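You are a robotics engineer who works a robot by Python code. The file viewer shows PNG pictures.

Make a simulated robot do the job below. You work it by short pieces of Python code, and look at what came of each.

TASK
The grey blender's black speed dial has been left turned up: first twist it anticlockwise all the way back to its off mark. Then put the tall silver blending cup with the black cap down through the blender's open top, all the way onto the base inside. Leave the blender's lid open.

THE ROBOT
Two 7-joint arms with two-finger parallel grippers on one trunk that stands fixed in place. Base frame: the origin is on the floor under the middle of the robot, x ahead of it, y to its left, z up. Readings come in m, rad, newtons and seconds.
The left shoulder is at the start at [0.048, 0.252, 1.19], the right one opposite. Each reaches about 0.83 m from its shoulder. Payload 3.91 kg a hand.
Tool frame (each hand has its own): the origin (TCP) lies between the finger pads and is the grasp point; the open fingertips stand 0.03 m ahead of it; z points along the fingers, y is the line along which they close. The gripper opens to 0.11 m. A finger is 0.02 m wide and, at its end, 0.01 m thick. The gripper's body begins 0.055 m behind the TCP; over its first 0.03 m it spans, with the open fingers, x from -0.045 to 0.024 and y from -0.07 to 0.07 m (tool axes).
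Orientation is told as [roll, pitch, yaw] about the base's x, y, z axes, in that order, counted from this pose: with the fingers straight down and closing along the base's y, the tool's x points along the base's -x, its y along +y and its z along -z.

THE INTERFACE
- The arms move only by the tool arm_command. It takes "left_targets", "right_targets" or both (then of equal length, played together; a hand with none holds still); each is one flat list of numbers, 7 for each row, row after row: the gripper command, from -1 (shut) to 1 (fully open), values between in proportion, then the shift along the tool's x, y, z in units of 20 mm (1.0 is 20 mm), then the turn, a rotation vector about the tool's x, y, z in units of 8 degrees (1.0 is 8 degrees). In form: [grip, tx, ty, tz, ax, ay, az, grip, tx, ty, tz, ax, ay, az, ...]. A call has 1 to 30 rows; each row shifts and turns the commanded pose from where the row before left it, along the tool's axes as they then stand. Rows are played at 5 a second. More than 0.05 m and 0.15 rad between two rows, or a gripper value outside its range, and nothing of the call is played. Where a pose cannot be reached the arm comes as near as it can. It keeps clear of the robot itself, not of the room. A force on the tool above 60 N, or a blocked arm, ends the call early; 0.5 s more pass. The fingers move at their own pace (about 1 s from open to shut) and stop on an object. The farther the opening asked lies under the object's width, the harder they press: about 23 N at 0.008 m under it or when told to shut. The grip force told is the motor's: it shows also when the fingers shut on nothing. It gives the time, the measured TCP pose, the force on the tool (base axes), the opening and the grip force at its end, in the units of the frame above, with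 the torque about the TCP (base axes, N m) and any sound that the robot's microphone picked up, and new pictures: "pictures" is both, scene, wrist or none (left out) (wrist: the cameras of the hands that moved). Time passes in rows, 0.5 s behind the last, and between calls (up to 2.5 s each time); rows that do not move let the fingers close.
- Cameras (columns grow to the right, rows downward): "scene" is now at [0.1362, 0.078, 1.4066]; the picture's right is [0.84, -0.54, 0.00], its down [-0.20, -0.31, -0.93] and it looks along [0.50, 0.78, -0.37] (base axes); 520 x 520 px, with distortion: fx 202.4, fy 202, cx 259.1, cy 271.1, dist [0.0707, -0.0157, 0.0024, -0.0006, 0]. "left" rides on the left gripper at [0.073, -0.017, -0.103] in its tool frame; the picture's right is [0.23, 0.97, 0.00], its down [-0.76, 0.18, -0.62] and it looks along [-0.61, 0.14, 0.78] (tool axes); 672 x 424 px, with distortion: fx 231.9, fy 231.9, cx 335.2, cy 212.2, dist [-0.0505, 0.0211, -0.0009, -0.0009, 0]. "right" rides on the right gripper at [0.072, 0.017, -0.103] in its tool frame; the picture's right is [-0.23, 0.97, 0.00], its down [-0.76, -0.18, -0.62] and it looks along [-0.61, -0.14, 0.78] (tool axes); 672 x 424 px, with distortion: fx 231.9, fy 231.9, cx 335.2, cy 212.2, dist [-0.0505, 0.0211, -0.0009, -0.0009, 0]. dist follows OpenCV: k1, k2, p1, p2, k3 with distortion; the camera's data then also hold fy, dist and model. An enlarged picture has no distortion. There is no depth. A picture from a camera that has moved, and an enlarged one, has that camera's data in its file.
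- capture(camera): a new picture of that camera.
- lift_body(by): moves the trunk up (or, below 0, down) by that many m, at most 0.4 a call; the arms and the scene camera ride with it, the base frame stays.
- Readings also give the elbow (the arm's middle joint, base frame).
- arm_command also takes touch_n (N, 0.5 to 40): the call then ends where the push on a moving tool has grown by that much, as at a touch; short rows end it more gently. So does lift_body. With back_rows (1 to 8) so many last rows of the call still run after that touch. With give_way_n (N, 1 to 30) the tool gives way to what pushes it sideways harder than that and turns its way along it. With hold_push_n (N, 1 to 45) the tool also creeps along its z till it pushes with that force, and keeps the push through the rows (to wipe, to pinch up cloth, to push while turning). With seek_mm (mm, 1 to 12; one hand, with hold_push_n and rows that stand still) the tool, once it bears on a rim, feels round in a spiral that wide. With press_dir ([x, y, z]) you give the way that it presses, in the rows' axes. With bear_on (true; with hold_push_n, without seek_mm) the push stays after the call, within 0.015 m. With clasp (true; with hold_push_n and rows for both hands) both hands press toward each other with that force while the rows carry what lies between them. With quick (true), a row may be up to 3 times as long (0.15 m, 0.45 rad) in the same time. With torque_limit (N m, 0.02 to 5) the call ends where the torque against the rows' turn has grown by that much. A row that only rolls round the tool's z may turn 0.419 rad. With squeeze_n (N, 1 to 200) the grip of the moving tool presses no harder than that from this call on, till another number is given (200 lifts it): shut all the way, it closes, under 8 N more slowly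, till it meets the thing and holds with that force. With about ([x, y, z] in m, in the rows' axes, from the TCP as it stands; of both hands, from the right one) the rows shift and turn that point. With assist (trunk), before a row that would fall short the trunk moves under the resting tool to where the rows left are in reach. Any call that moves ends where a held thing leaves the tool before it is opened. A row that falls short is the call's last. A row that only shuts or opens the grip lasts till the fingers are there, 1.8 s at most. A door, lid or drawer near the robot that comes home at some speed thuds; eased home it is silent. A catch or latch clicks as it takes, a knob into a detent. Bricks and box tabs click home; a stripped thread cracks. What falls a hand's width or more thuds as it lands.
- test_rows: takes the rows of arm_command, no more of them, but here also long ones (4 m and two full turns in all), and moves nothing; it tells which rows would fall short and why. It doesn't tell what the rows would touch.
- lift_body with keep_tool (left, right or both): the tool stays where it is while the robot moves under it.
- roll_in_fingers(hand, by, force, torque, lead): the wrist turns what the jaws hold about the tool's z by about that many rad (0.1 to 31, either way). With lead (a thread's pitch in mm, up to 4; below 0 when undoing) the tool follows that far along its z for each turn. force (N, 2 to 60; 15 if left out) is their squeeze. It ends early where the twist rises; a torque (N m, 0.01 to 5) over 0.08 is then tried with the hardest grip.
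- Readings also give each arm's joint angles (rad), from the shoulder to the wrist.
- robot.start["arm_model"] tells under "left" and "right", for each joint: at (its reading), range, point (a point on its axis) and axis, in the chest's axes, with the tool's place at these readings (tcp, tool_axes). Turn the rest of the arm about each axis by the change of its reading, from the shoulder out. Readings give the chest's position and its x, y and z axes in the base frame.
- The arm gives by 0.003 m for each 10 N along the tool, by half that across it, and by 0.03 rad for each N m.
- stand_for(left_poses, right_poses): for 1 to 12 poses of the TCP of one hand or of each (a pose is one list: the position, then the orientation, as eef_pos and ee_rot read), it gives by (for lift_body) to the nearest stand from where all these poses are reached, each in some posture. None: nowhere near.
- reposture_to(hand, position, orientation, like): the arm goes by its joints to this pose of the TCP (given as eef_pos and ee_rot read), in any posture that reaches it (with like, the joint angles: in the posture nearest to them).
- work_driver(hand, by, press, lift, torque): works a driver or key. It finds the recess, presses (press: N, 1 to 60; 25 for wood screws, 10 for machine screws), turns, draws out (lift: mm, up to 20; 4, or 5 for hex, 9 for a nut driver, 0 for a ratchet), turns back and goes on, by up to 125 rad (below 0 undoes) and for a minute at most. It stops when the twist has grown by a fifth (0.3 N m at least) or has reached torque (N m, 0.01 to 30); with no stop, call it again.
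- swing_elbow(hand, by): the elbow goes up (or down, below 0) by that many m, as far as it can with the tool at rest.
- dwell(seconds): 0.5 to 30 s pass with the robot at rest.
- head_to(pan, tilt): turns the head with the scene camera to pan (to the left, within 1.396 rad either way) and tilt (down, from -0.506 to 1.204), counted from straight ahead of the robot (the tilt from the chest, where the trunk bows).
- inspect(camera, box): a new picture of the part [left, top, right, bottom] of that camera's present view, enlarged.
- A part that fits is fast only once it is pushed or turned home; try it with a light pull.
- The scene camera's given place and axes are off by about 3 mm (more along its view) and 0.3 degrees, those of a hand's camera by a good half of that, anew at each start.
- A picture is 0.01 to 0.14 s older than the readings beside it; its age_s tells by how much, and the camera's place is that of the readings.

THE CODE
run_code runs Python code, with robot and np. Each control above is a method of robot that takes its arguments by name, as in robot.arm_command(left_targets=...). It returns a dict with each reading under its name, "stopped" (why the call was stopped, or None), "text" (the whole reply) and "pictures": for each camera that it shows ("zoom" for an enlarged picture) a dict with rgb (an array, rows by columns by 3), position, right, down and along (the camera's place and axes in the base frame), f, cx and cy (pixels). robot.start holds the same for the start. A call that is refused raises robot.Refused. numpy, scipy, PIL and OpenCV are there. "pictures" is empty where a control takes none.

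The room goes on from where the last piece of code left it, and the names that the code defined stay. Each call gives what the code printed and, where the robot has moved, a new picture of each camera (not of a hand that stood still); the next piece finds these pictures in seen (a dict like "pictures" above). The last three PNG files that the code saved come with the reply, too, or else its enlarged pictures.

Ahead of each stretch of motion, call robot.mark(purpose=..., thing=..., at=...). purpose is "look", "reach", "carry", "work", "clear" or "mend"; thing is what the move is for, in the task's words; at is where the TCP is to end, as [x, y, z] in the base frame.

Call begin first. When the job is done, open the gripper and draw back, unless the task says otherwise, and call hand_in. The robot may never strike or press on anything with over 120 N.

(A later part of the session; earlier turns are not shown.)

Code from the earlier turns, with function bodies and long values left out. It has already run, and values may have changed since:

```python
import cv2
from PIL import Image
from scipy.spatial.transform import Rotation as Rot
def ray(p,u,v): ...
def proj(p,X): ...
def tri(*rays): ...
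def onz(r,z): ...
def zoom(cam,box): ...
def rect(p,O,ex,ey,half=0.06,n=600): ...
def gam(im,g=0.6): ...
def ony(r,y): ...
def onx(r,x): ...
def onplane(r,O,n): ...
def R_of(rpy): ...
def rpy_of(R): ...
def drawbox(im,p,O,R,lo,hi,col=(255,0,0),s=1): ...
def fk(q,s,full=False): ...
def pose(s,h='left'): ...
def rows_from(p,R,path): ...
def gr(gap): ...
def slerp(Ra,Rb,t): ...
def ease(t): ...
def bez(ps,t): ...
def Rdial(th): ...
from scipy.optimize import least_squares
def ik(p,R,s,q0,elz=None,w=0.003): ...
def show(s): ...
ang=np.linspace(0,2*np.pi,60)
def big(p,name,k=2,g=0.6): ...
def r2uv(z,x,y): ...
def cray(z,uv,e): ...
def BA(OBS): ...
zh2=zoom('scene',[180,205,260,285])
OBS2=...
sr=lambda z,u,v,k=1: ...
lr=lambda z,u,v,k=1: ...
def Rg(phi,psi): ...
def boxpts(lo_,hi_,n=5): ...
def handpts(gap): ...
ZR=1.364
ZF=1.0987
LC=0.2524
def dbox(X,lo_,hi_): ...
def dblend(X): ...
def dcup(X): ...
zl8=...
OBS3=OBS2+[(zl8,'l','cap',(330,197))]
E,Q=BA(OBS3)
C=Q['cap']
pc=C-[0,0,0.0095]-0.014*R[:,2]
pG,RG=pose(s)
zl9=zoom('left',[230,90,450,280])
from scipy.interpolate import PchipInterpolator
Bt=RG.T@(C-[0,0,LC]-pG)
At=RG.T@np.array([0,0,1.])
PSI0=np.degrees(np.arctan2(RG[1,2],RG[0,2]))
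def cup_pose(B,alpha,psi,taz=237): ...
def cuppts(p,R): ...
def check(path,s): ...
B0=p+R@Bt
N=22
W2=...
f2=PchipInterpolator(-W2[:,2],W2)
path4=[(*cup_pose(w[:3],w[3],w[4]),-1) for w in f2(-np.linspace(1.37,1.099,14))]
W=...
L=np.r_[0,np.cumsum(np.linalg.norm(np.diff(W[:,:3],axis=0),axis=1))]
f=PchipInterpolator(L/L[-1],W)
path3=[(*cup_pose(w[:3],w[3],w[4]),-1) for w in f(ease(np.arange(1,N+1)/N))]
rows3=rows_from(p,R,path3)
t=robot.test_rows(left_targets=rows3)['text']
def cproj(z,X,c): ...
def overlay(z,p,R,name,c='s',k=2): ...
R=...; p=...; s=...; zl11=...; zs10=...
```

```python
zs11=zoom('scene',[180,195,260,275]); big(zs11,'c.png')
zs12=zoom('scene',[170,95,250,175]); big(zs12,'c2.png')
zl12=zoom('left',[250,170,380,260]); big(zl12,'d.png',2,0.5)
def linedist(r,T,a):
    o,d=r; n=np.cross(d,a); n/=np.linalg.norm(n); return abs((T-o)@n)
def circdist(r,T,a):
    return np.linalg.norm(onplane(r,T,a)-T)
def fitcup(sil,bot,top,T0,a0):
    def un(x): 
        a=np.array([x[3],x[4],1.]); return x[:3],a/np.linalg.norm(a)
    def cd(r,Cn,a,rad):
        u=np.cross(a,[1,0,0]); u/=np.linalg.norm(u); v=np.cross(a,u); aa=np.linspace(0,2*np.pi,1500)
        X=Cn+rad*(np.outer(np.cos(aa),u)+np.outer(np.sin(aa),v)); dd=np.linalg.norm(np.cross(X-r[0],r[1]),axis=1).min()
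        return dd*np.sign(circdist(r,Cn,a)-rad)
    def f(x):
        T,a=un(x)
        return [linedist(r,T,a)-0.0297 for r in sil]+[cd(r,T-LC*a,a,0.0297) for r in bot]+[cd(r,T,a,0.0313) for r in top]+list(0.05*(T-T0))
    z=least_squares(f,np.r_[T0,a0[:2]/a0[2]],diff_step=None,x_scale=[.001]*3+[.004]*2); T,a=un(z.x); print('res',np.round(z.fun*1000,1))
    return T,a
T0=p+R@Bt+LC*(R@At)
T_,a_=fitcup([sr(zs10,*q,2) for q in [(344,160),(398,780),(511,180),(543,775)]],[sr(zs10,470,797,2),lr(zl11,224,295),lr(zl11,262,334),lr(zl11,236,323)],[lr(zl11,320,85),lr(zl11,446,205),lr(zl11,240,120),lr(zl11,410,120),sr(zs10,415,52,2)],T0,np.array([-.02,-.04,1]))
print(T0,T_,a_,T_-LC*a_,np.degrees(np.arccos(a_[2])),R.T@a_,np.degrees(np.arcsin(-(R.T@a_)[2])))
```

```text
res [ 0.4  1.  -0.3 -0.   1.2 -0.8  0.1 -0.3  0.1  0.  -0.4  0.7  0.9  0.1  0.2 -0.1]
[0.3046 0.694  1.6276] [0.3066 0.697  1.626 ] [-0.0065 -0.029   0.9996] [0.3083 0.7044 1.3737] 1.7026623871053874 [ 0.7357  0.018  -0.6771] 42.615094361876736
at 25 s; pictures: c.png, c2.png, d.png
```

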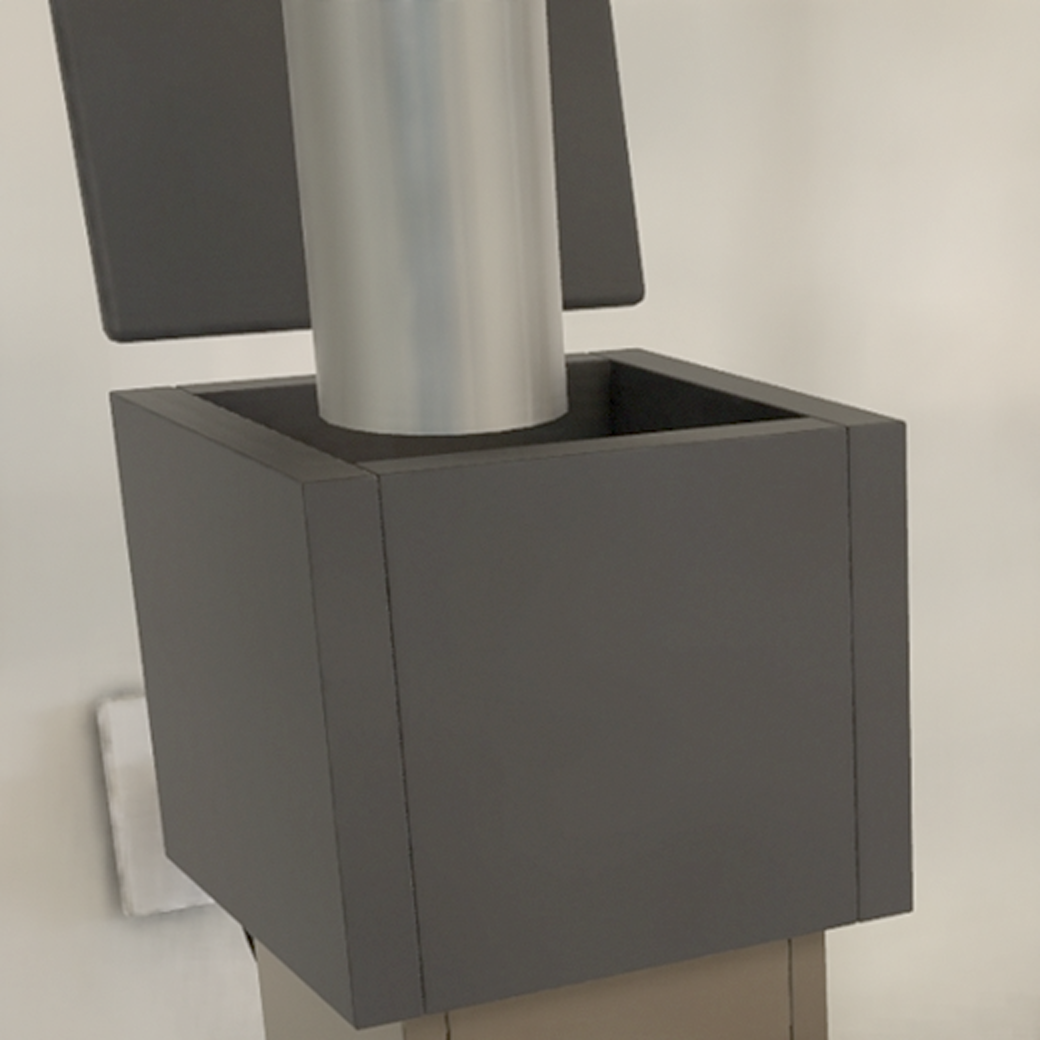

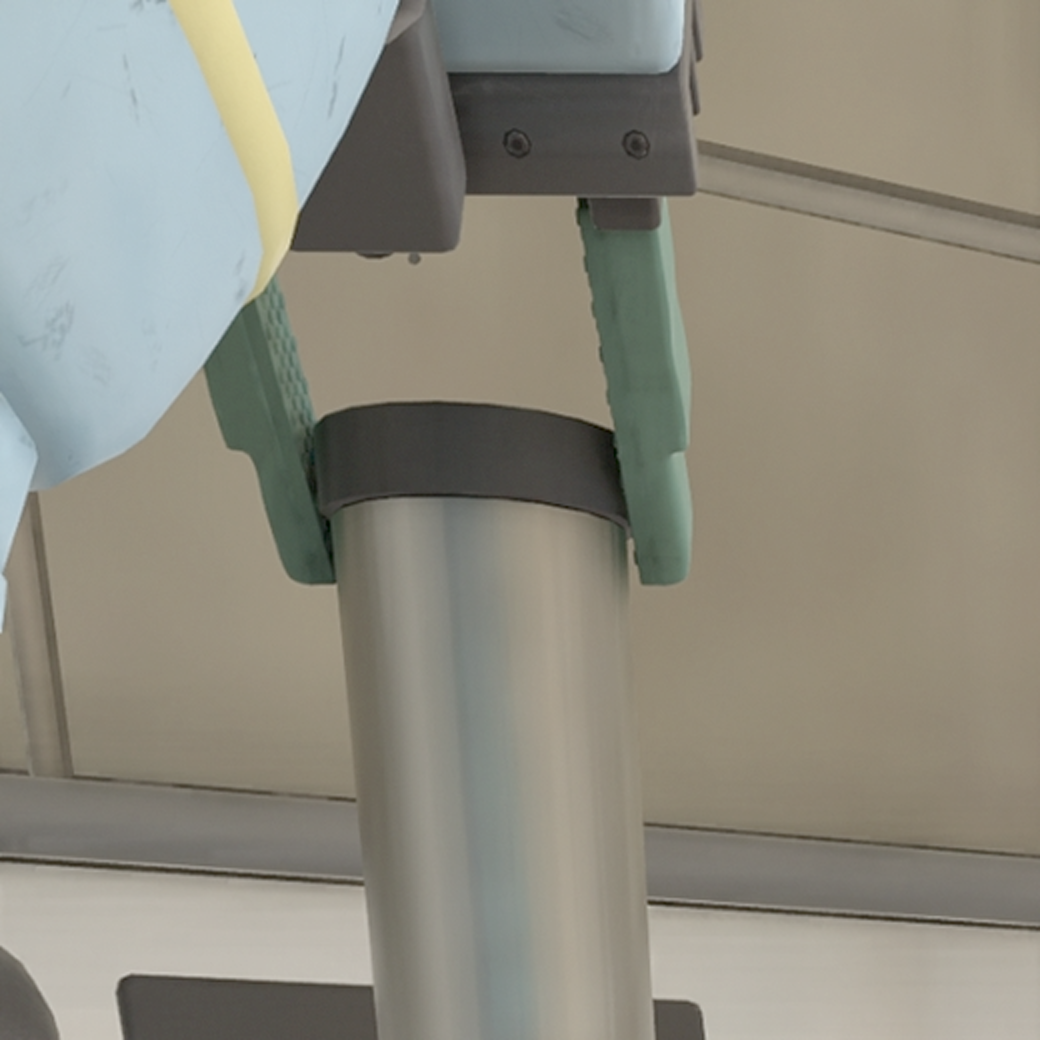

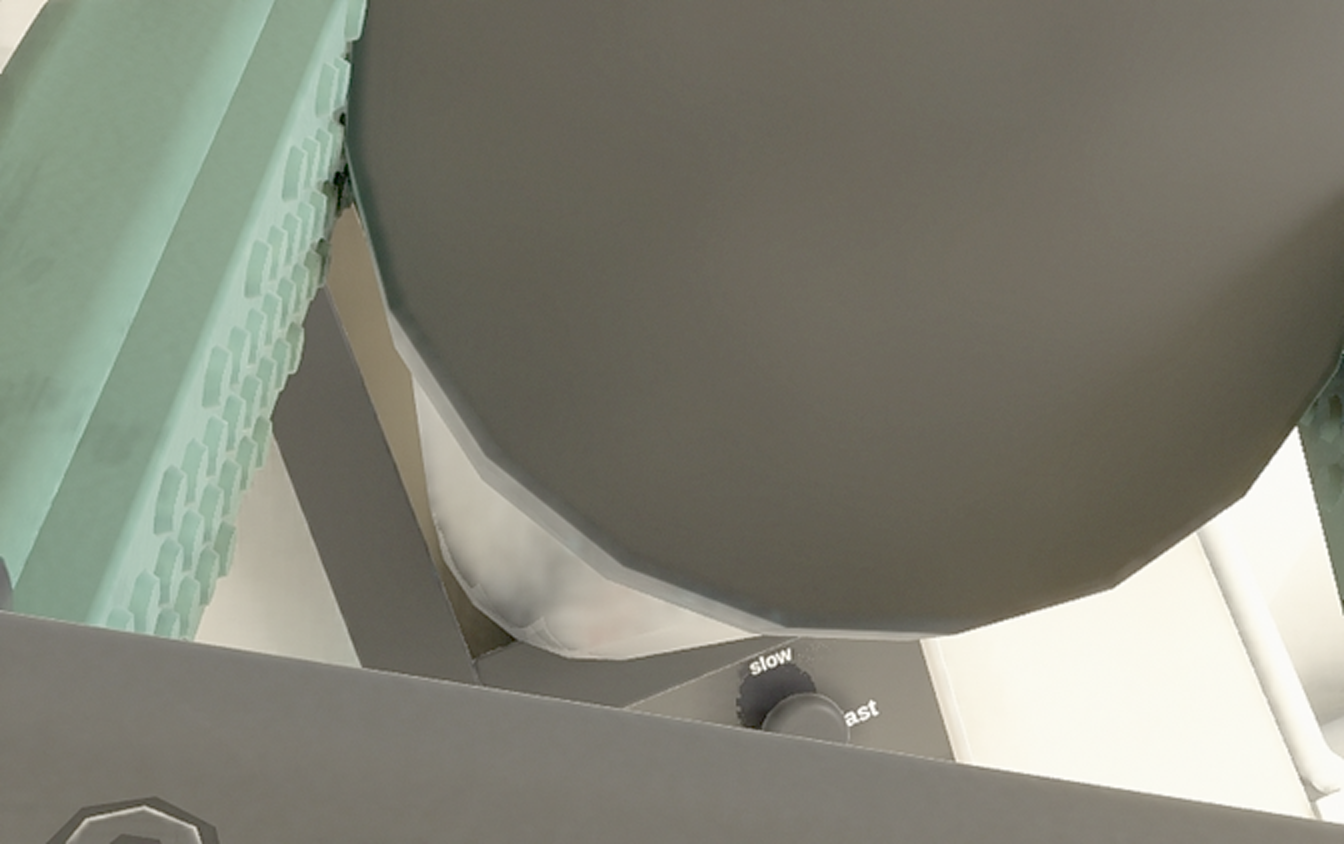

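```python
print('iFL',tri(lr(zl12,474,656,2),sr(zh2,356,336,2)),onz(lr(zl12,474,656,2),ZR))
print('inner left',onz(lr(zl12,325,287,2),ZR),'outer left',onz(lr(zl12,361,666,2),ZR),'outer front',onz(lr(zl12,626,706,2),ZR),'inner front',onz(lr(zl12,515,640,2),ZR))
print('hood bottom',ony(sr(zs11,357,1029,2),0.673),ony(sr(zs11,913,910,2),0.673))
print('lid',tri(lr(seen['left'],219,78),sr(zs10,219,379,2)),tri(lr(seen['left'],360,50),sr(zs10,547,393,2)))
Gt=R.T@(T_-0.010*a_-p); print(Gt); LG=LC-0.010
def hang(B,phi,psi):
    R_=Rg(phi,psi); return np.array(B)+[0,0,LG]-R_@Gt,R_
def check2(path,s):
    q=np.array(s['left_joint angles'])
    for p_,R_,g in path:
        q,e,pt=ik(p_,R_,s,q); B=p_+R_@Gt-[0,0,LG]
        X=np.vstack([B+[0,0,h]+0.031*np.stack([np.cos(ang),np.sin(ang),0*ang],1) for h in np.linspace(0,LC,30)])
        print(p_,B,np.round(q,2),round(e,4),'hand',round(dblend(p_+handpts(.063)@R_.T),3),'cup',round(dblend(X),3),'arm',round(dblend(np.linspace(pt[3],pt[5],20)),3))
phi0=np.degrees(np.arcsin(-R[2,2])); psi0=np.degrees(np.arctan2(R[1,2],R[0,2])); Bn=p+R@Gt-[0,0,LG]; print(phi0,psi0,Bn,np.degrees(Rot.from_matrix(Rg(phi0,psi0).T@R).as_rotvec()))
W=np.array([[*Bn,phi0,psi0],[0.321,0.720,1.376,37.5,59],[0.331,0.737,1.373,35.5,59],[0.335,0.744,1.355,36,60],[0.339,0.752,1.31,40,62],[0.340,0.754,1.255,47,66]])
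L=np.r_[0,np.cumsum(np.linalg.norm(np.diff(W[:,:3],axis=0),axis=1)*np.array([1.5,1.5,1.3,1,1]))]; f=PchipInterpolator(L/L[-1],W)
N=18
path4=[(*hang(w[:3],w[3],w[4]),-1) for w in f(ease(np.arange(1,N+1)/N))]
check2(path4,s); rows4=rows_from(p,R,path4); print(robot.test_rows(left_targets=rows4)['text'])
```

```text
iFL (array([0.2778, 0.6858, 1.3655]), [0.0003, 0.0003]) [0.278  0.6858 1.364 ]
inner left [0.2768 0.7561 1.364 ] outer left [0.2596 0.6913 1.364 ] outer front [0.2994 0.6678 1.364 ] inner front [0.2856 0.6858 1.364 ]
hood bottom [0.2615 0.673  1.2297] [0.4211 0.673  1.2304]
lid (array([0.261 , 0.8525, 1.5348]), [0.0009, 0.0009]) (array([0.4169, 0.8501, 1.5355]), [0.0005, 0.0005])
[-0.0009 -0.0003  0.0179]
41.00789826749084 58.34801955310826 [0.3067 0.6973 1.3736] [ 0.     -0.     -0.6477]
[0.3008 0.6871 1.6286] [0.3073 0.6983 1.3739] [ 2.96  0.82 -1.8   0.63 -2.24  1.84  0.29] 0.0 hand 0.119 cup 0.01 arm 0.283
[0.3026 0.6898 1.6291] [0.3092 0.7011 1.3745] [ 2.96  0.81 -1.8   0.62 -2.24  1.83  0.28] 0.0 hand 0.117 cup 0.01 arm 0.283
[0.3054 0.6941 1.6297] [0.312  0.7055 1.3752] [ 2.95  0.81 -1.81  0.6  -2.25  1.8   0.28] 0.0 hand 0.114 cup 0.011 arm 0.283
[0.309  0.6996 1.63  ] [0.3156 0.7113 1.3758] [ 2.95  0.8  -1.81  0.58 -2.25  1.77  0.27] 0.0 hand 0.11 cup 0.012 arm 0.282
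[0.3132 0.7064 1.63  ] [0.3199 0.7182 1.376 ] [ 2.93  0.8  -1.81  0.55 -2.26  1.74  0.26] 0.0 hand 0.104 cup 0.012 arm 0.281
[0.3181 0.7145 1.6293] [0.3249 0.7265 1.3756] [ 2.92  0.79 -1.81  0.52 -2.26  1.69  0.25] 0.0 hand 0.097 cup 0.013 arm 0.279
[0.3231 0.7231 1.6272] [0.33   0.7353 1.3737] [ 2.91  0.79 -1.81  0.5  -2.26  1.65  0.24] 0.0 hand 0.089 cup 0.017 arm 0.276
[0.3263 0.7285 1.6204] [0.3332 0.7407 1.3668] [ 2.9   0.81 -1.81  0.51 -2.26  1.65  0.25] 0.0 hand 0.081 cup 0.02 arm 0.27
[0.3286 0.7323 1.6066] [0.3353 0.7445 1.3529] [ 2.9   0.87 -1.81  0.61 -2.27  1.67  0.3 ] 0.0 hand 0.069 cup 0.024 arm 0.256
[0.3307 0.736  1.5916] [0.3371 0.7481 1.3377] [ 2.89  0.91 -1.82  0.67 -2.27  1.69  0.34] 0.0 hand 0.058 cup 0.027 arm 0.244
[0.3323 0.739  1.5756] [0.3384 0.7509 1.3213] [ 2.88  0.95 -1.82  0.71 -2.27  1.71  0.37] 0.0 hand 0.047 cup 0.029 arm 0.234
[0.3333 0.7406 1.5607] [0.3391 0.7522 1.306 ] [ 2.87  0.98 -1.83  0.76 -2.26  1.74  0.4 ] 0.0 hand 0.04 cup 0.03 arm 0.225
[0.334  0.7415 1.5472] [0.3395 0.753  1.2922] [ 2.86  1.   -1.83  0.79 -2.26  1.76  0.43] 0.0 hand 0.039 cup 0.03 arm 0.217
[0.3346 0.7423 1.5353] [0.3398 0.7535 1.28  ] [ 2.85  1.02 -1.83  0.81 -2.25  1.78  0.45] 0.0 hand 0.039 cup 0.029 arm 0.211
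[0.3351 0.7428 1.5253] [0.3399 0.7538 1.2697] [ 2.84  1.03 -1.83  0.83 -2.25  1.8   0.47] 0.0 hand 0.039 cup 0.029 arm 0.206
[0.3354 0.7431 1.5177] [0.34   0.754  1.2618] [ 2.83  1.04 -1.84  0.83 -2.24  1.81  0.49] 0.0 hand 0.039 cup 0.029 arm 0.202
[0.3355 0.7433 1.5128] [0.34   0.754  1.2568] [ 2.82  1.05 -1.84  0.84 -2.24  1.82  0.5 ] 0.0 hand 0.039 cup 0.029 arm 0.199
[0.3356 0.7433 1.5111] [0.34  0.754 1.255] [ 2.82  1.05 -1.84  0.84 -2.24  1.82  0.5 ] 0.0 hand 0.039 cup 0.029 arm 0.198
every row is in reach
at 25 s; pictures: scene
```

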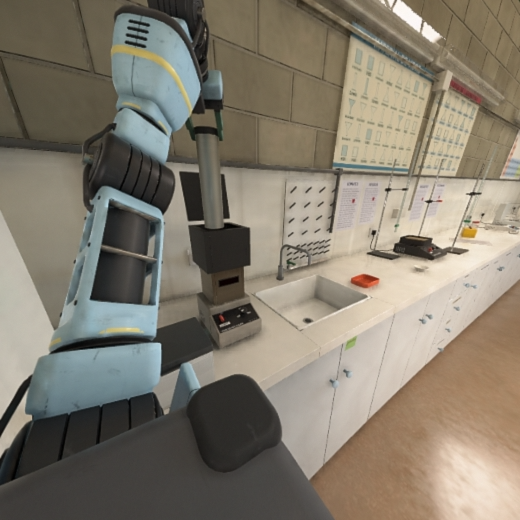

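```python
robot.mark(purpose='carry',thing='the tall silver blending cup with the black cap',at=[0.338,0.741,1.355])
s=robot.arm_command(left_targets=rows4,pictures='none'); show(s)
p,R=pose(s); print(p-path4[-1][0])
At=R.T@np.array([0,0,1.]); Bt=Gt-LG*At
zs13=zoom('scene',[170,160,270,260]); overlay(zs13,p,R,'c.png'); zl13=zoom('left',[210,90,450,280]); big(zl13,'d.png',2,0.5)
```

```text
stopped None
time_s: 29.2
left_eef_pos: [0.3359, 0.7455, 1.5106]
left_ee_rot: [0.005, 0.754, -1.982]
left_wrist_force: [-0.8, 0.1, -4.1]
left_wrist_torque: [0.0, 0.0, 0.01]
left_finger_gap: 0.0615
left_gripper_force: 20.7
left_joint angles: [2.808, 1.058, -1.812, 0.845, -2.255, 1.822, 0.503]
left_elbow: [0.1007, 0.5279, 1.418]
left joints allow a turn about the tool's z of: [3.491, -2.618]
trunk travel left (down, up): [-0.508, 0.007]
chest position: [-0.0109, 0.0012, 1.2566]
chest axes: [[0.9884, -0.0001, -0.1519], [0.0, 1.0, -0.0004], [0.1519, 0.0004, 0.9884]]
head pan, tilt: [0.998, 0.375]
[ 0.0003  0.0022 -0.0005]
at 29 s; pictures: scene, left, c.png, d.png
```

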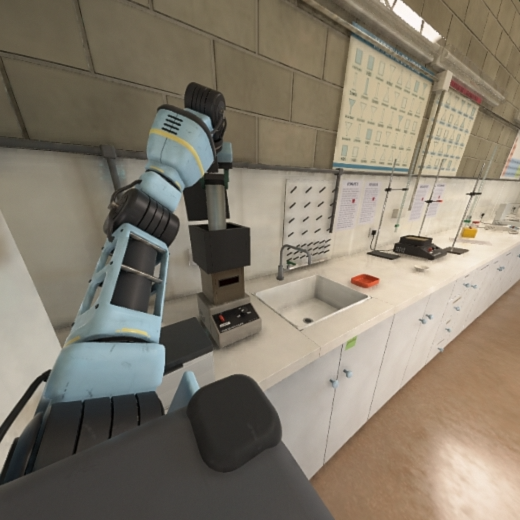

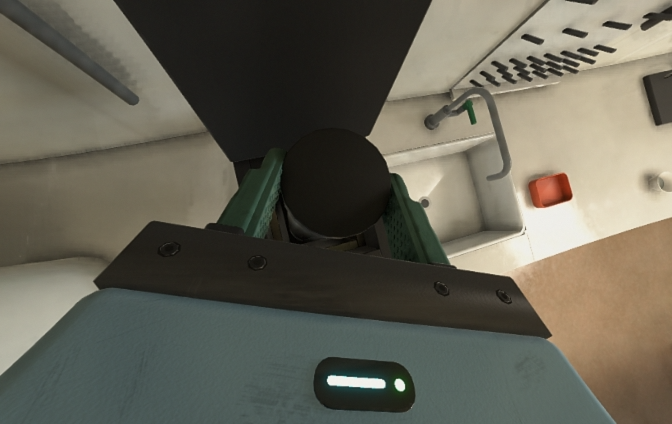

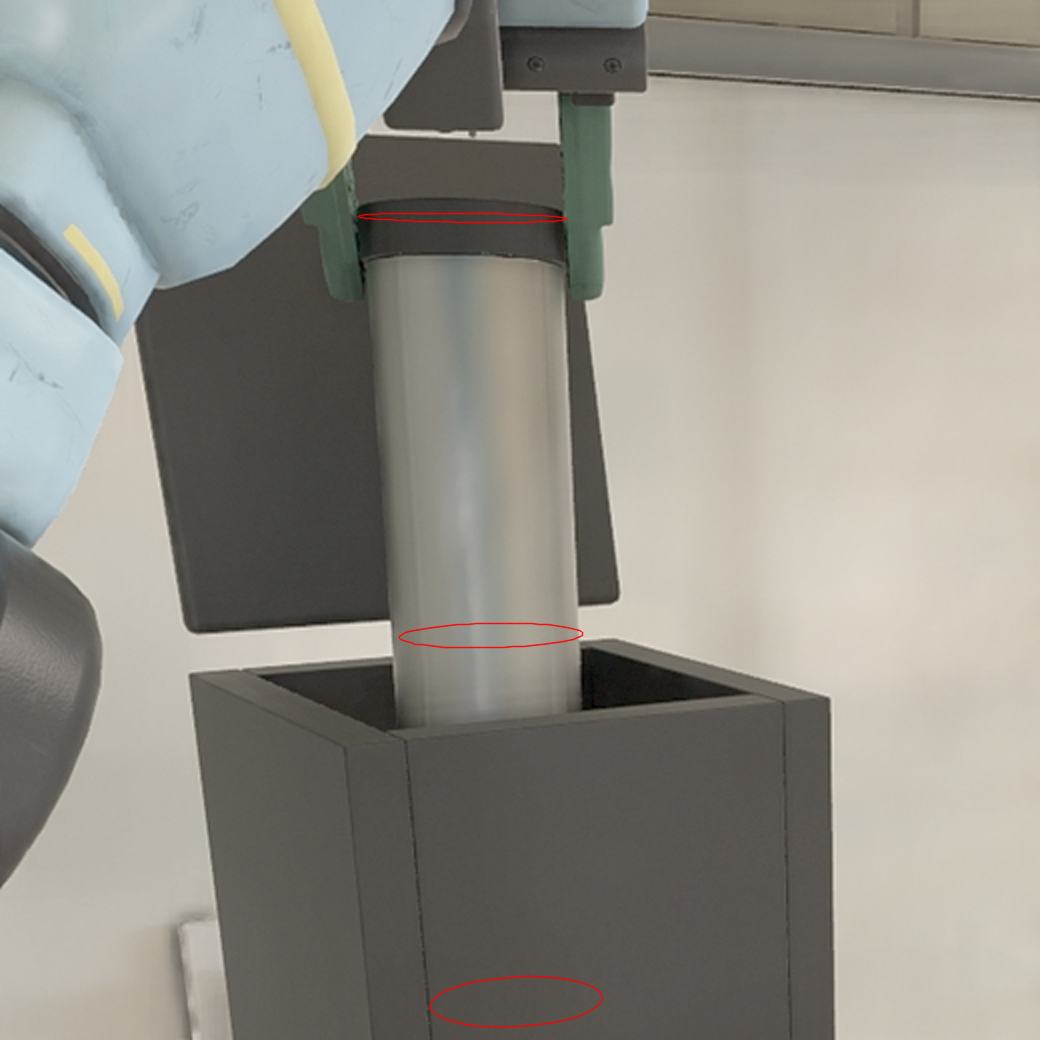

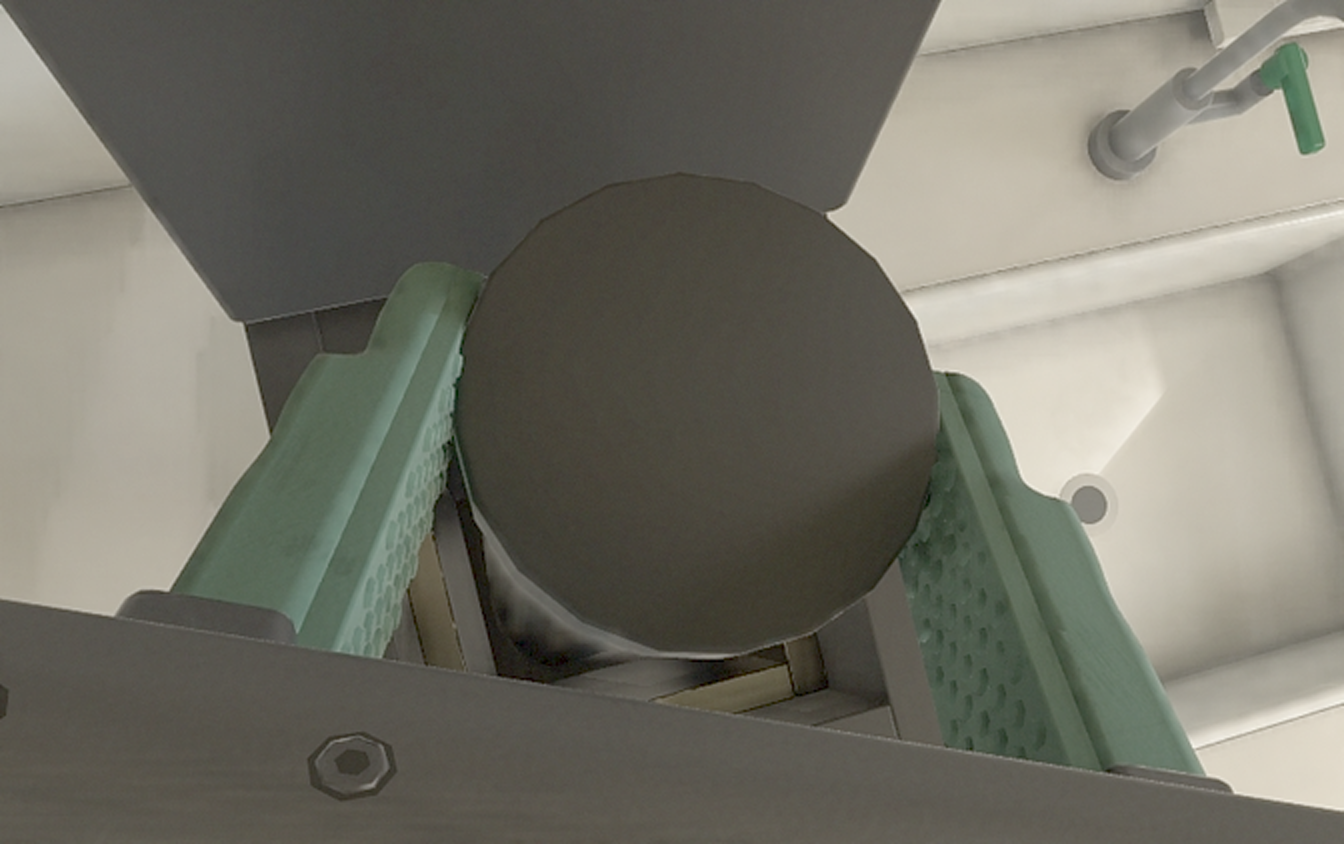

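```python
T0=p+R@Gt+[0,0,0.01]
T_,a_=fitcup([sr(zs13,*q,2) for q in [(369,305),(397,715),(566,305),(582,700)]],[lr(zl13,*q,2) for q in [(495,610),(518,650),(550,666)]],[lr(zl13,*q,2) for q in [(680,174),(540,222),(870,252),(930,360),(875,585),(730,652),(580,620)]]+[sr(zs13,460,198,2)],T0,np.array([0,0.02,1]))
print(T0,T_,a_,T_-LC*a_,np.degrees(np.arccos(a_[2])),R.T@a_,np.degrees(np.arcsin(-(R.T@a_)[2])), R.T@(T_-0.01*a_-p))
for q in [(433,540),(465,668),(655,700),(789,667),(828,688)]: print(onz(lr(zl13,*q,2),1.23))
print(onz(lr(zl13,890,705,2),ZR))
zl14=zoom('left',[265,195,385,265]); big(zl14,'d.png',2,0.4)
```

```text
res [-0.3 -0.2  1.   0.6  0.4  0.4 -0.5  0.1  0.6 -0.2 -0.6 -0.5 -0.2  0.6  0.3 -0.  -0.1  0.1]
[0.3403 0.7562 1.507 ] [0.3394 0.755  1.5084] [0.038  0.0599 0.9975] [0.3298 0.7399 1.2566] 4.070143691374677 [ 0.734   0.0143 -0.679 ] 42.76880723712431 [-0.0015 -0.0008  0.0153]
[0.2822 0.7724 1.23  ]
[0.2827 0.7212 1.23  ]
[0.3514 0.6904 1.23  ]
[0.4078 0.6892 1.23  ]
[0.4216 0.6768 1.23  ]
[0.4007 0.687  1.364 ]
at 29 s; pictures: d.png
```

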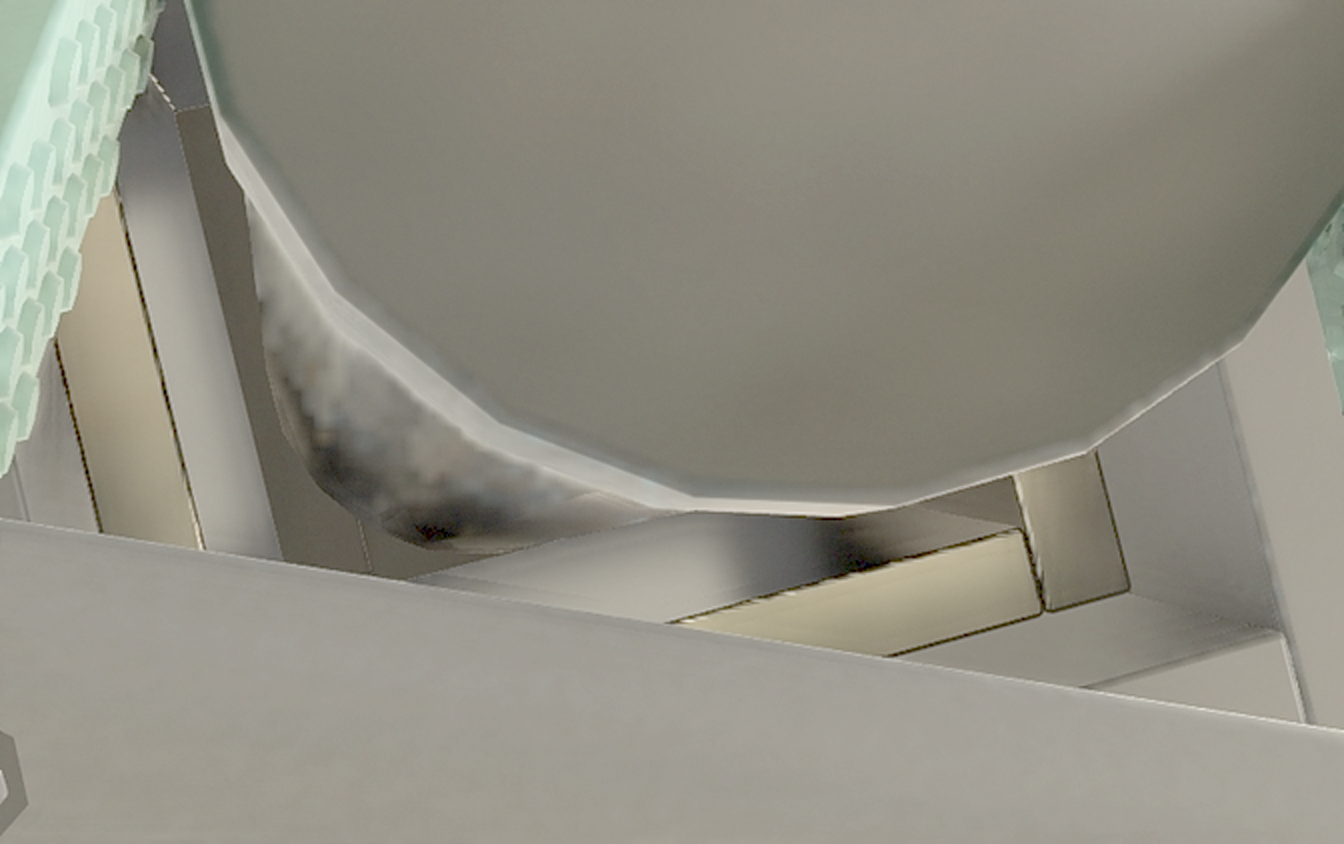

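```python
print(zl14['position'])
for z in (1.31,1.30,1.29,1.28):
    print(z,{k:np.round(onz(lr(zl14,*q,2),z)[:2],4).tolist() for k,q in {'brown oFR':(1130,590),'brown iFR':(1022,528),'brown iL':(202,548),'brown oL':(101,530),'col BL':(177,110),'col L':(282,560),'col F':(410,580),'col F2':(685,513)}.items()})
print(onz(lr(zl14,370,572,2),ZF),onz(lr(zl14,358,520,2),ZF),onx(lr(zl14,370,572,2),0.29))
```

```text
[0.3116 0.7356 1.6347]
1.31 {'brown oFR': [0.3999, 0.6882], 'brown iFR': [0.3881, 0.6995], 'brown iL': [0.2881, 0.7228], 'brown oL': [0.2771, 0.7279], 'col BL': [0.2974, 0.7757], 'col L': [0.297, 0.719], 'col F': [0.3114, 0.7127], 'col F2': [0.3464, 0.7122]}
1.3 {'brown oFR': [0.4027, 0.6868], 'brown iFR': [0.3905, 0.6984], 'brown iL': [0.2874, 0.7225], 'brown oL': [0.276, 0.7277], 'col BL': [0.297, 0.7769], 'col L': [0.2966, 0.7185], 'col F': [0.3115, 0.712], 'col F2': [0.3475, 0.7115]}
1.29 {'brown oFR': [0.4055, 0.6854], 'brown iFR': [0.3929, 0.6973], 'brown iL': [0.2867, 0.7221], 'brown oL': [0.275, 0.7275], 'col BL': [0.2966, 0.7782], 'col L': [0.2962, 0.718], 'col F': [0.3115, 0.7114], 'col F2': [0.3486, 0.7108]}
1.28 {'brown oFR': [0.4082, 0.6839], 'brown iFR': [0.3952, 0.6962], 'brown iL': [0.286, 0.7217], 'brown oL': [0.2739, 0.7273], 'col BL': [0.2961, 0.7795], 'col L': [0.2958, 0.7176], 'col F': [0.3115, 0.7107], 'col F2': [0.3497, 0.7101]}
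[0.3045 0.702  1.0987] [0.3046 0.7128 1.0987] [ 0.29    0.6249 -0.1617]
at 29 s; pictures: none, as the robot has not moved
```

```python
Gt=np.array([-0.0014,-0.0007,0.0158]); HC=np.array([0.3392,0.750])
phi0=np.degrees(np.arcsin(-R[2,2])); psi0=np.degrees(np.arctan2(R[1,2],R[0,2])); Bn=p+R@Gt-[0,0,LG]
W=np.array([[*Bn,phi0,psi0],[0.341,0.756,1.215,51.5,71],[0.341,0.756,1.18,55,76],[*HC,1.135,51,80]])
f=PchipInterpolator((W[0,2]-W[:,2])/(W[0,2]-W[-1,2]),W)
N=14
path5=[(*hang(w[:3],w[3],w[4]),-1) for w in f(ease(np.arange(1,N+1)/N))]
check2(path5[1::2],s); rows5=rows_from(p,R,path5); t=robot.test_rows(left_targets=rows5)['text']; print(t)
if 'every row' in t:
    robot.mark(purpose='carry',thing='the tall silver blending cup with the black cap',at=[0.338,0.741,1.358])
    s=robot.arm_command(left_targets=rows5,pictures='none'); show(s)
    p,R=pose(s); print(p-path5[-1][0])
    At=R.T@np.array([0,0,1.]); Bt=Gt-LG*At
    zs15=zoom('scene',[175,180,265,270]); overlay(zs15,p,R,'c.png'); zl15=zoom('left',[210,90,450,280]); overlay(zl15,p,R,'d.png','l')
    zl16=zoom('left',[265,195,385,265]); big(zl16,'e.png',2,0.4)
```

```text
[0.3365 0.7459 1.504 ] [0.3397 0.755  1.249 ] [ 2.8   1.06 -1.81  0.84 -2.25  1.83  0.51] 0.0 hand 0.037 cup 0.022 arm 0.191
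[0.338  0.7469 1.4871] [0.3406 0.7557 1.2318] [ 2.78  1.08 -1.82  0.86 -2.24  1.85  0.56] 0.0 hand 0.038 cup 0.013 arm 0.182
[0.339  0.7477 1.464 ] [0.341  0.756  1.2082] [ 2.75  1.11 -1.83  0.89 -2.23  1.88  0.63] 0.0 hand 0.04 cup 0.013 arm 0.169
[0.3397 0.7481 1.4387] [0.341  0.756  1.1825] [ 2.71  1.14 -1.83  0.92 -2.22  1.91  0.71] 0.0 hand 0.042 cup 0.013 arm 0.154
[0.3395 0.7463 1.415 ] [0.3405 0.7544 1.1589] [ 2.69  1.21 -1.84  1.04 -2.23  1.92  0.81] 0.0 hand 0.028 cup 0.015 arm 0.138
[0.3387 0.7428 1.3974] [0.3396 0.7514 1.1417] [ 2.68  1.27 -1.85  1.16 -2.25  1.93  0.89] 0.0 hand 0.02 cup 0.018 arm 0.127
[0.3384 0.7412 1.3906] [0.3392 0.75   1.135 ] [ 2.67  1.3  -1.85  1.21 -2.27  1.93  0.92] 0.0 hand 0.019 cup 0.019 arm 0.122
every row is in reach
stopped None
time_s: 32.4
left_eef_pos: [0.3378, 0.7409, 1.3918]
left_ee_rot: [-0.004, 0.682, -1.754]
left_wrist_force: [-0.6, 0.2, -3.5]
left_wrist_torque: [-0.01, 0.01, -0.02]
left_finger_gap: 0.0617
left_gripper_force: 20.5
left_joint angles: [2.651, 1.302, -1.819, 1.22, -2.281, 1.932, 0.904]
left_elbow: [0.0842, 0.5653, 1.344]
left joints allow a turn about the tool's z of: [3.84, -2.094]
trunk travel left (down, up): [-0.508, 0.007]
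chest position: [-0.0109, 0.0011, 1.2566]
chest axes: [[0.9884, -0.0001, -0.1519], [0.0, 1.0, -0.0003], [0.1519, 0.0003, 0.9884]]
head pan, tilt: [0.998, 0.375]
[-0.0006 -0.0003  0.0012]
at 32 s; pictures: scene, left, c.png, d.png, e.png
```

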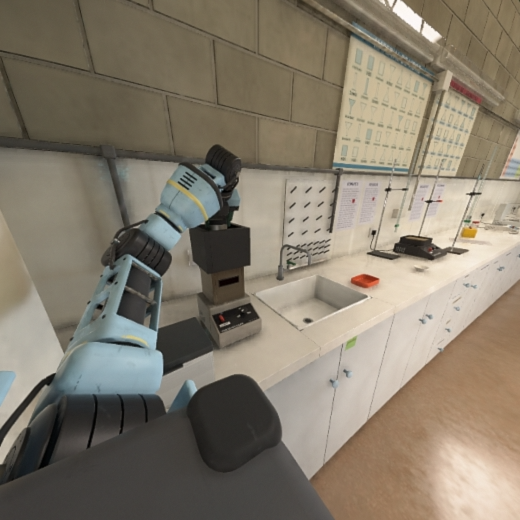

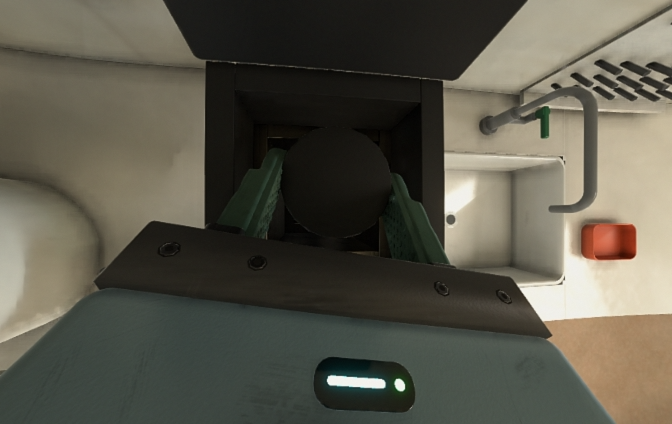

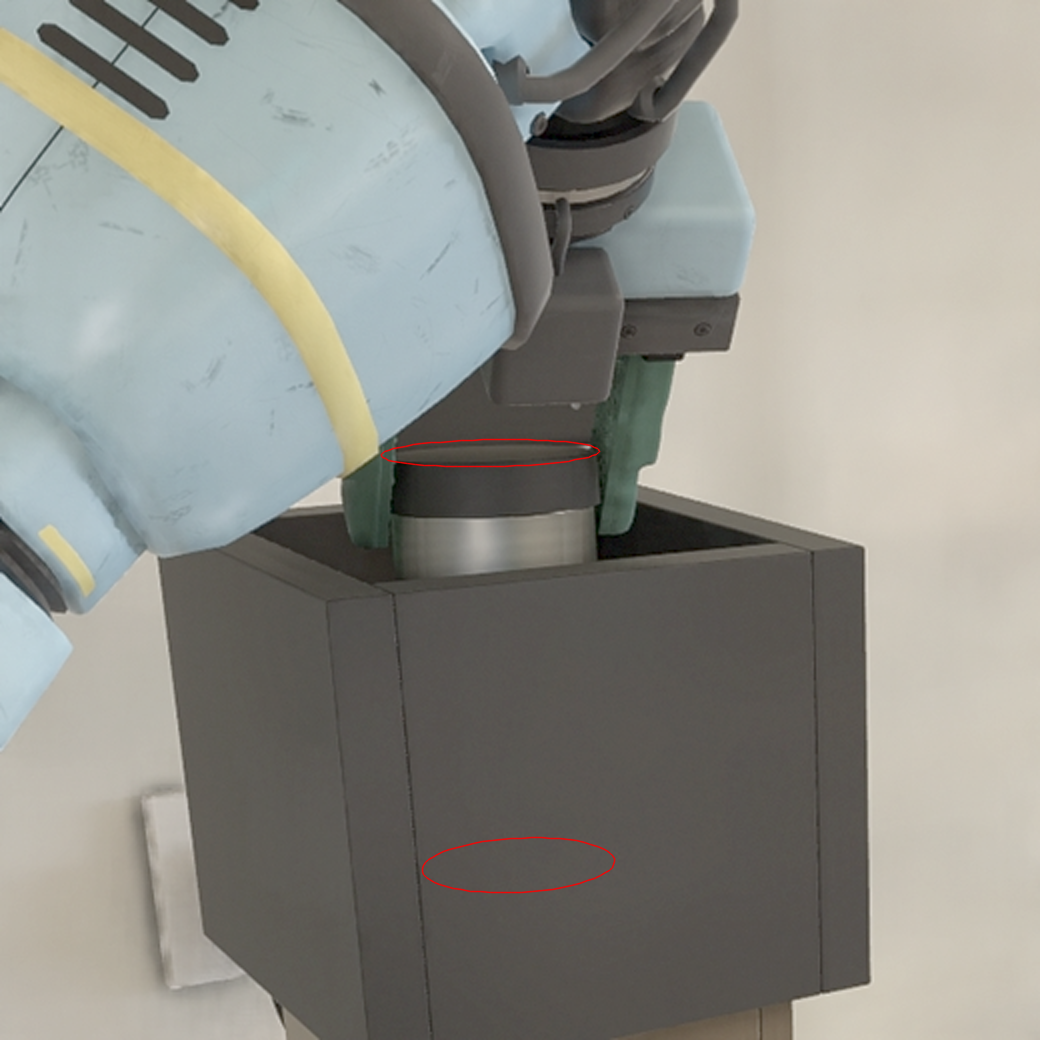

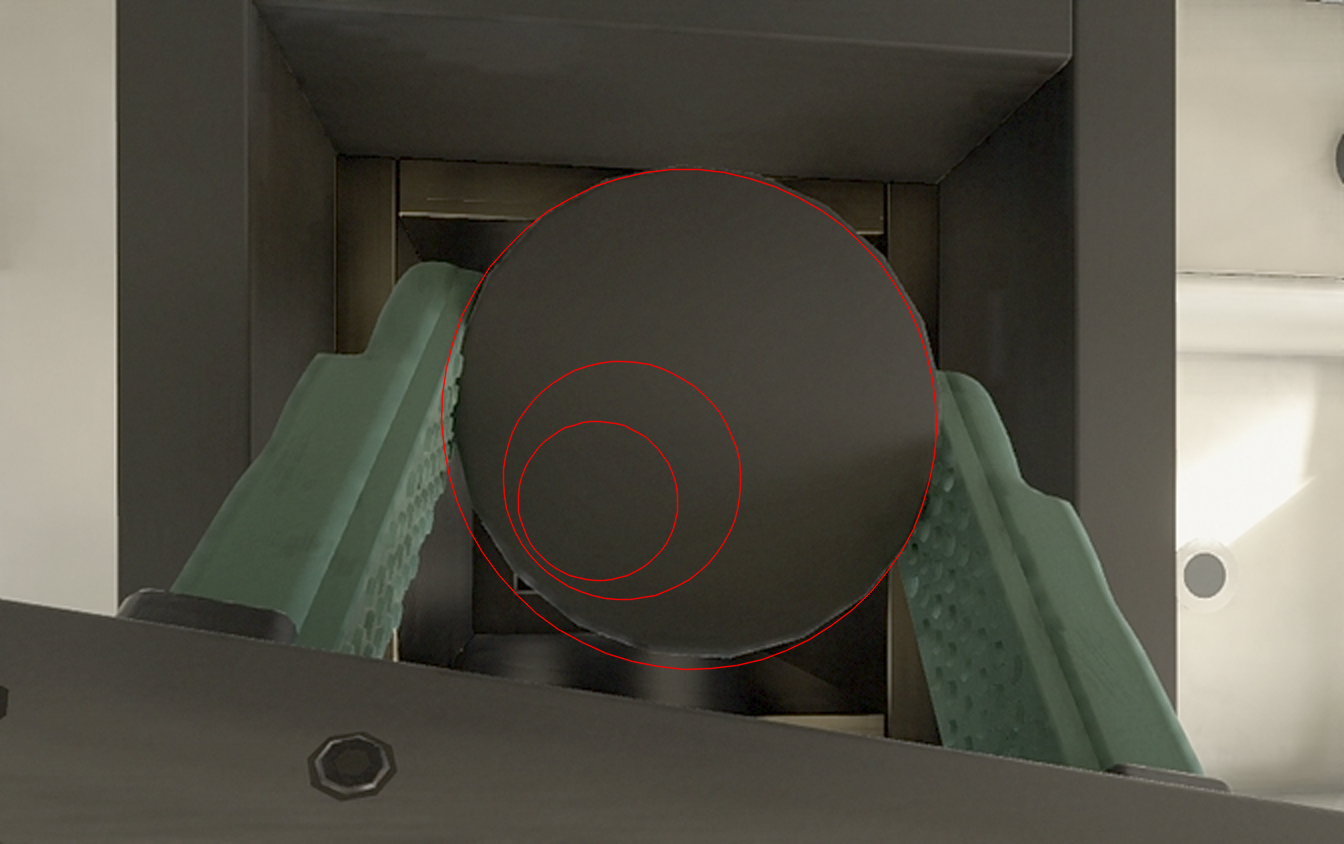

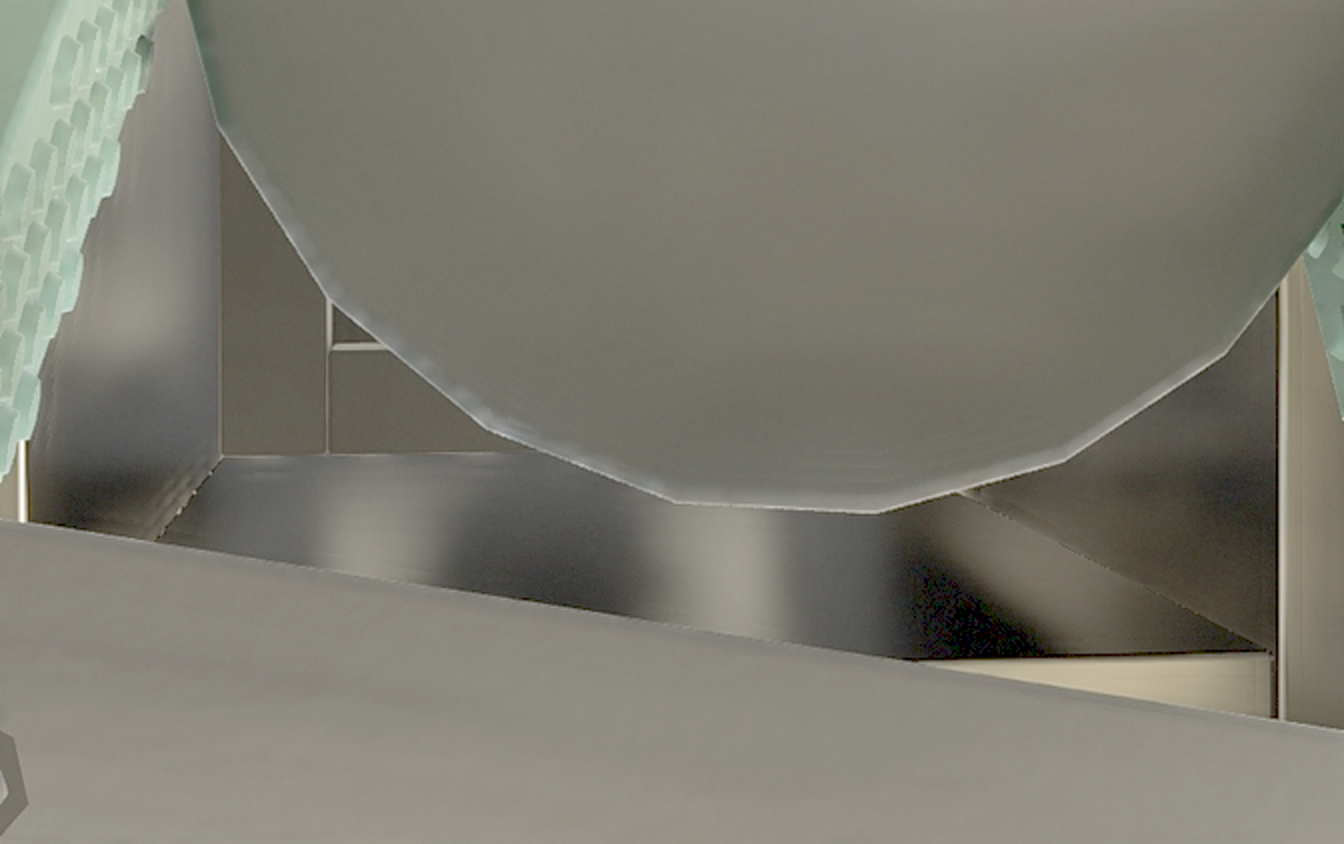

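```python
def zavg(cam,box,n=8):
    zs=[zoom(cam,box) for _ in range(n)]; z=dict(zs[0]); z['f32']=np.mean([a['rgb'].astype(np.float32) for a in zs],0); z['rgb']=np.round(z['f32']).astype(np.uint8); return z
def enh(z,name,k,lo_,hi_,crop=None):
    a=z['f32']
    if crop: a=a[crop[1]:crop[3],crop[0]:crop[2]]
    a=cv2.resize(a,None,fx=k,fy=k,interpolation=cv2.INTER_CUBIC)
    im=(255*np.clip((a-lo_)/(hi_-lo_),0,1)**0.7).astype(np.uint8)
    if name: Image.fromarray(im).save(name)
    return im
zA=zavg('left',[262,120,408,245]); zB=zavg('scene',[188,195,248,255])
print(zA['f'],zB['f'])
enh(zA,'a.png',2,3,50); enh(zB,'b.png',5,10,90,(150,160,370,310))
for z in (1.0987,1.105,1.11,1.115,1.12):
    print(z,onz(lr(zl16,221,457,2),z),onz(lr(zl16,333,344,2),z))
for z in (1.31,1.305,1.30):
    print(z,[np.round(onz(lr(zz,*q,2),z)[:2],4).tolist() for zz,q in [(zl15,(398,215)),(zl15,(886,235)),(zl16,(1276,650)),(zl15,(336,153)),(zl15,(939,184))]])
print([np.round(onz(lr(zl15,*q,2),ZR)[:2],4).tolist() for q in [(1072,57),(249,300),(117,300),(1177,300)]])
```

```text
776.0 1765.7
1.0987 [0.29   0.6965 1.0987] [0.3075 0.7142 1.0987]
1.105 [0.2905 0.697  1.105 ] [0.3076 0.7145 1.105 ]
1.11 [0.2908 0.6975 1.11  ] [0.3078 0.7147 1.11  ]
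1.115 [0.2912 0.6979 1.115 ] [0.3079 0.715  1.115 ]
1.12 [0.2916 0.6984 1.12  ] [0.3081 0.7152 1.12  ]
1.31 [[0.2909, 0.7984], [0.3904, 0.7989], [0.3905, 0.6986], [0.2792, 0.8099], [0.402, 0.8102]]
1.305 [[0.2901, 0.8], [0.3921, 0.8004], [0.3922, 0.6978], [0.2782, 0.8118], [0.404, 0.812]]
1.3 [[0.2894, 0.8015], [0.3938, 0.802], [0.3939, 0.6969], [0.2772, 0.8136], [0.406, 0.8139]]
[[0.4026, 0.8115], [0.2781, 0.7685], [0.2606, 0.7679], [0.4208, 0.7735]]
at 32 s; pictures: a.png, b.png
```

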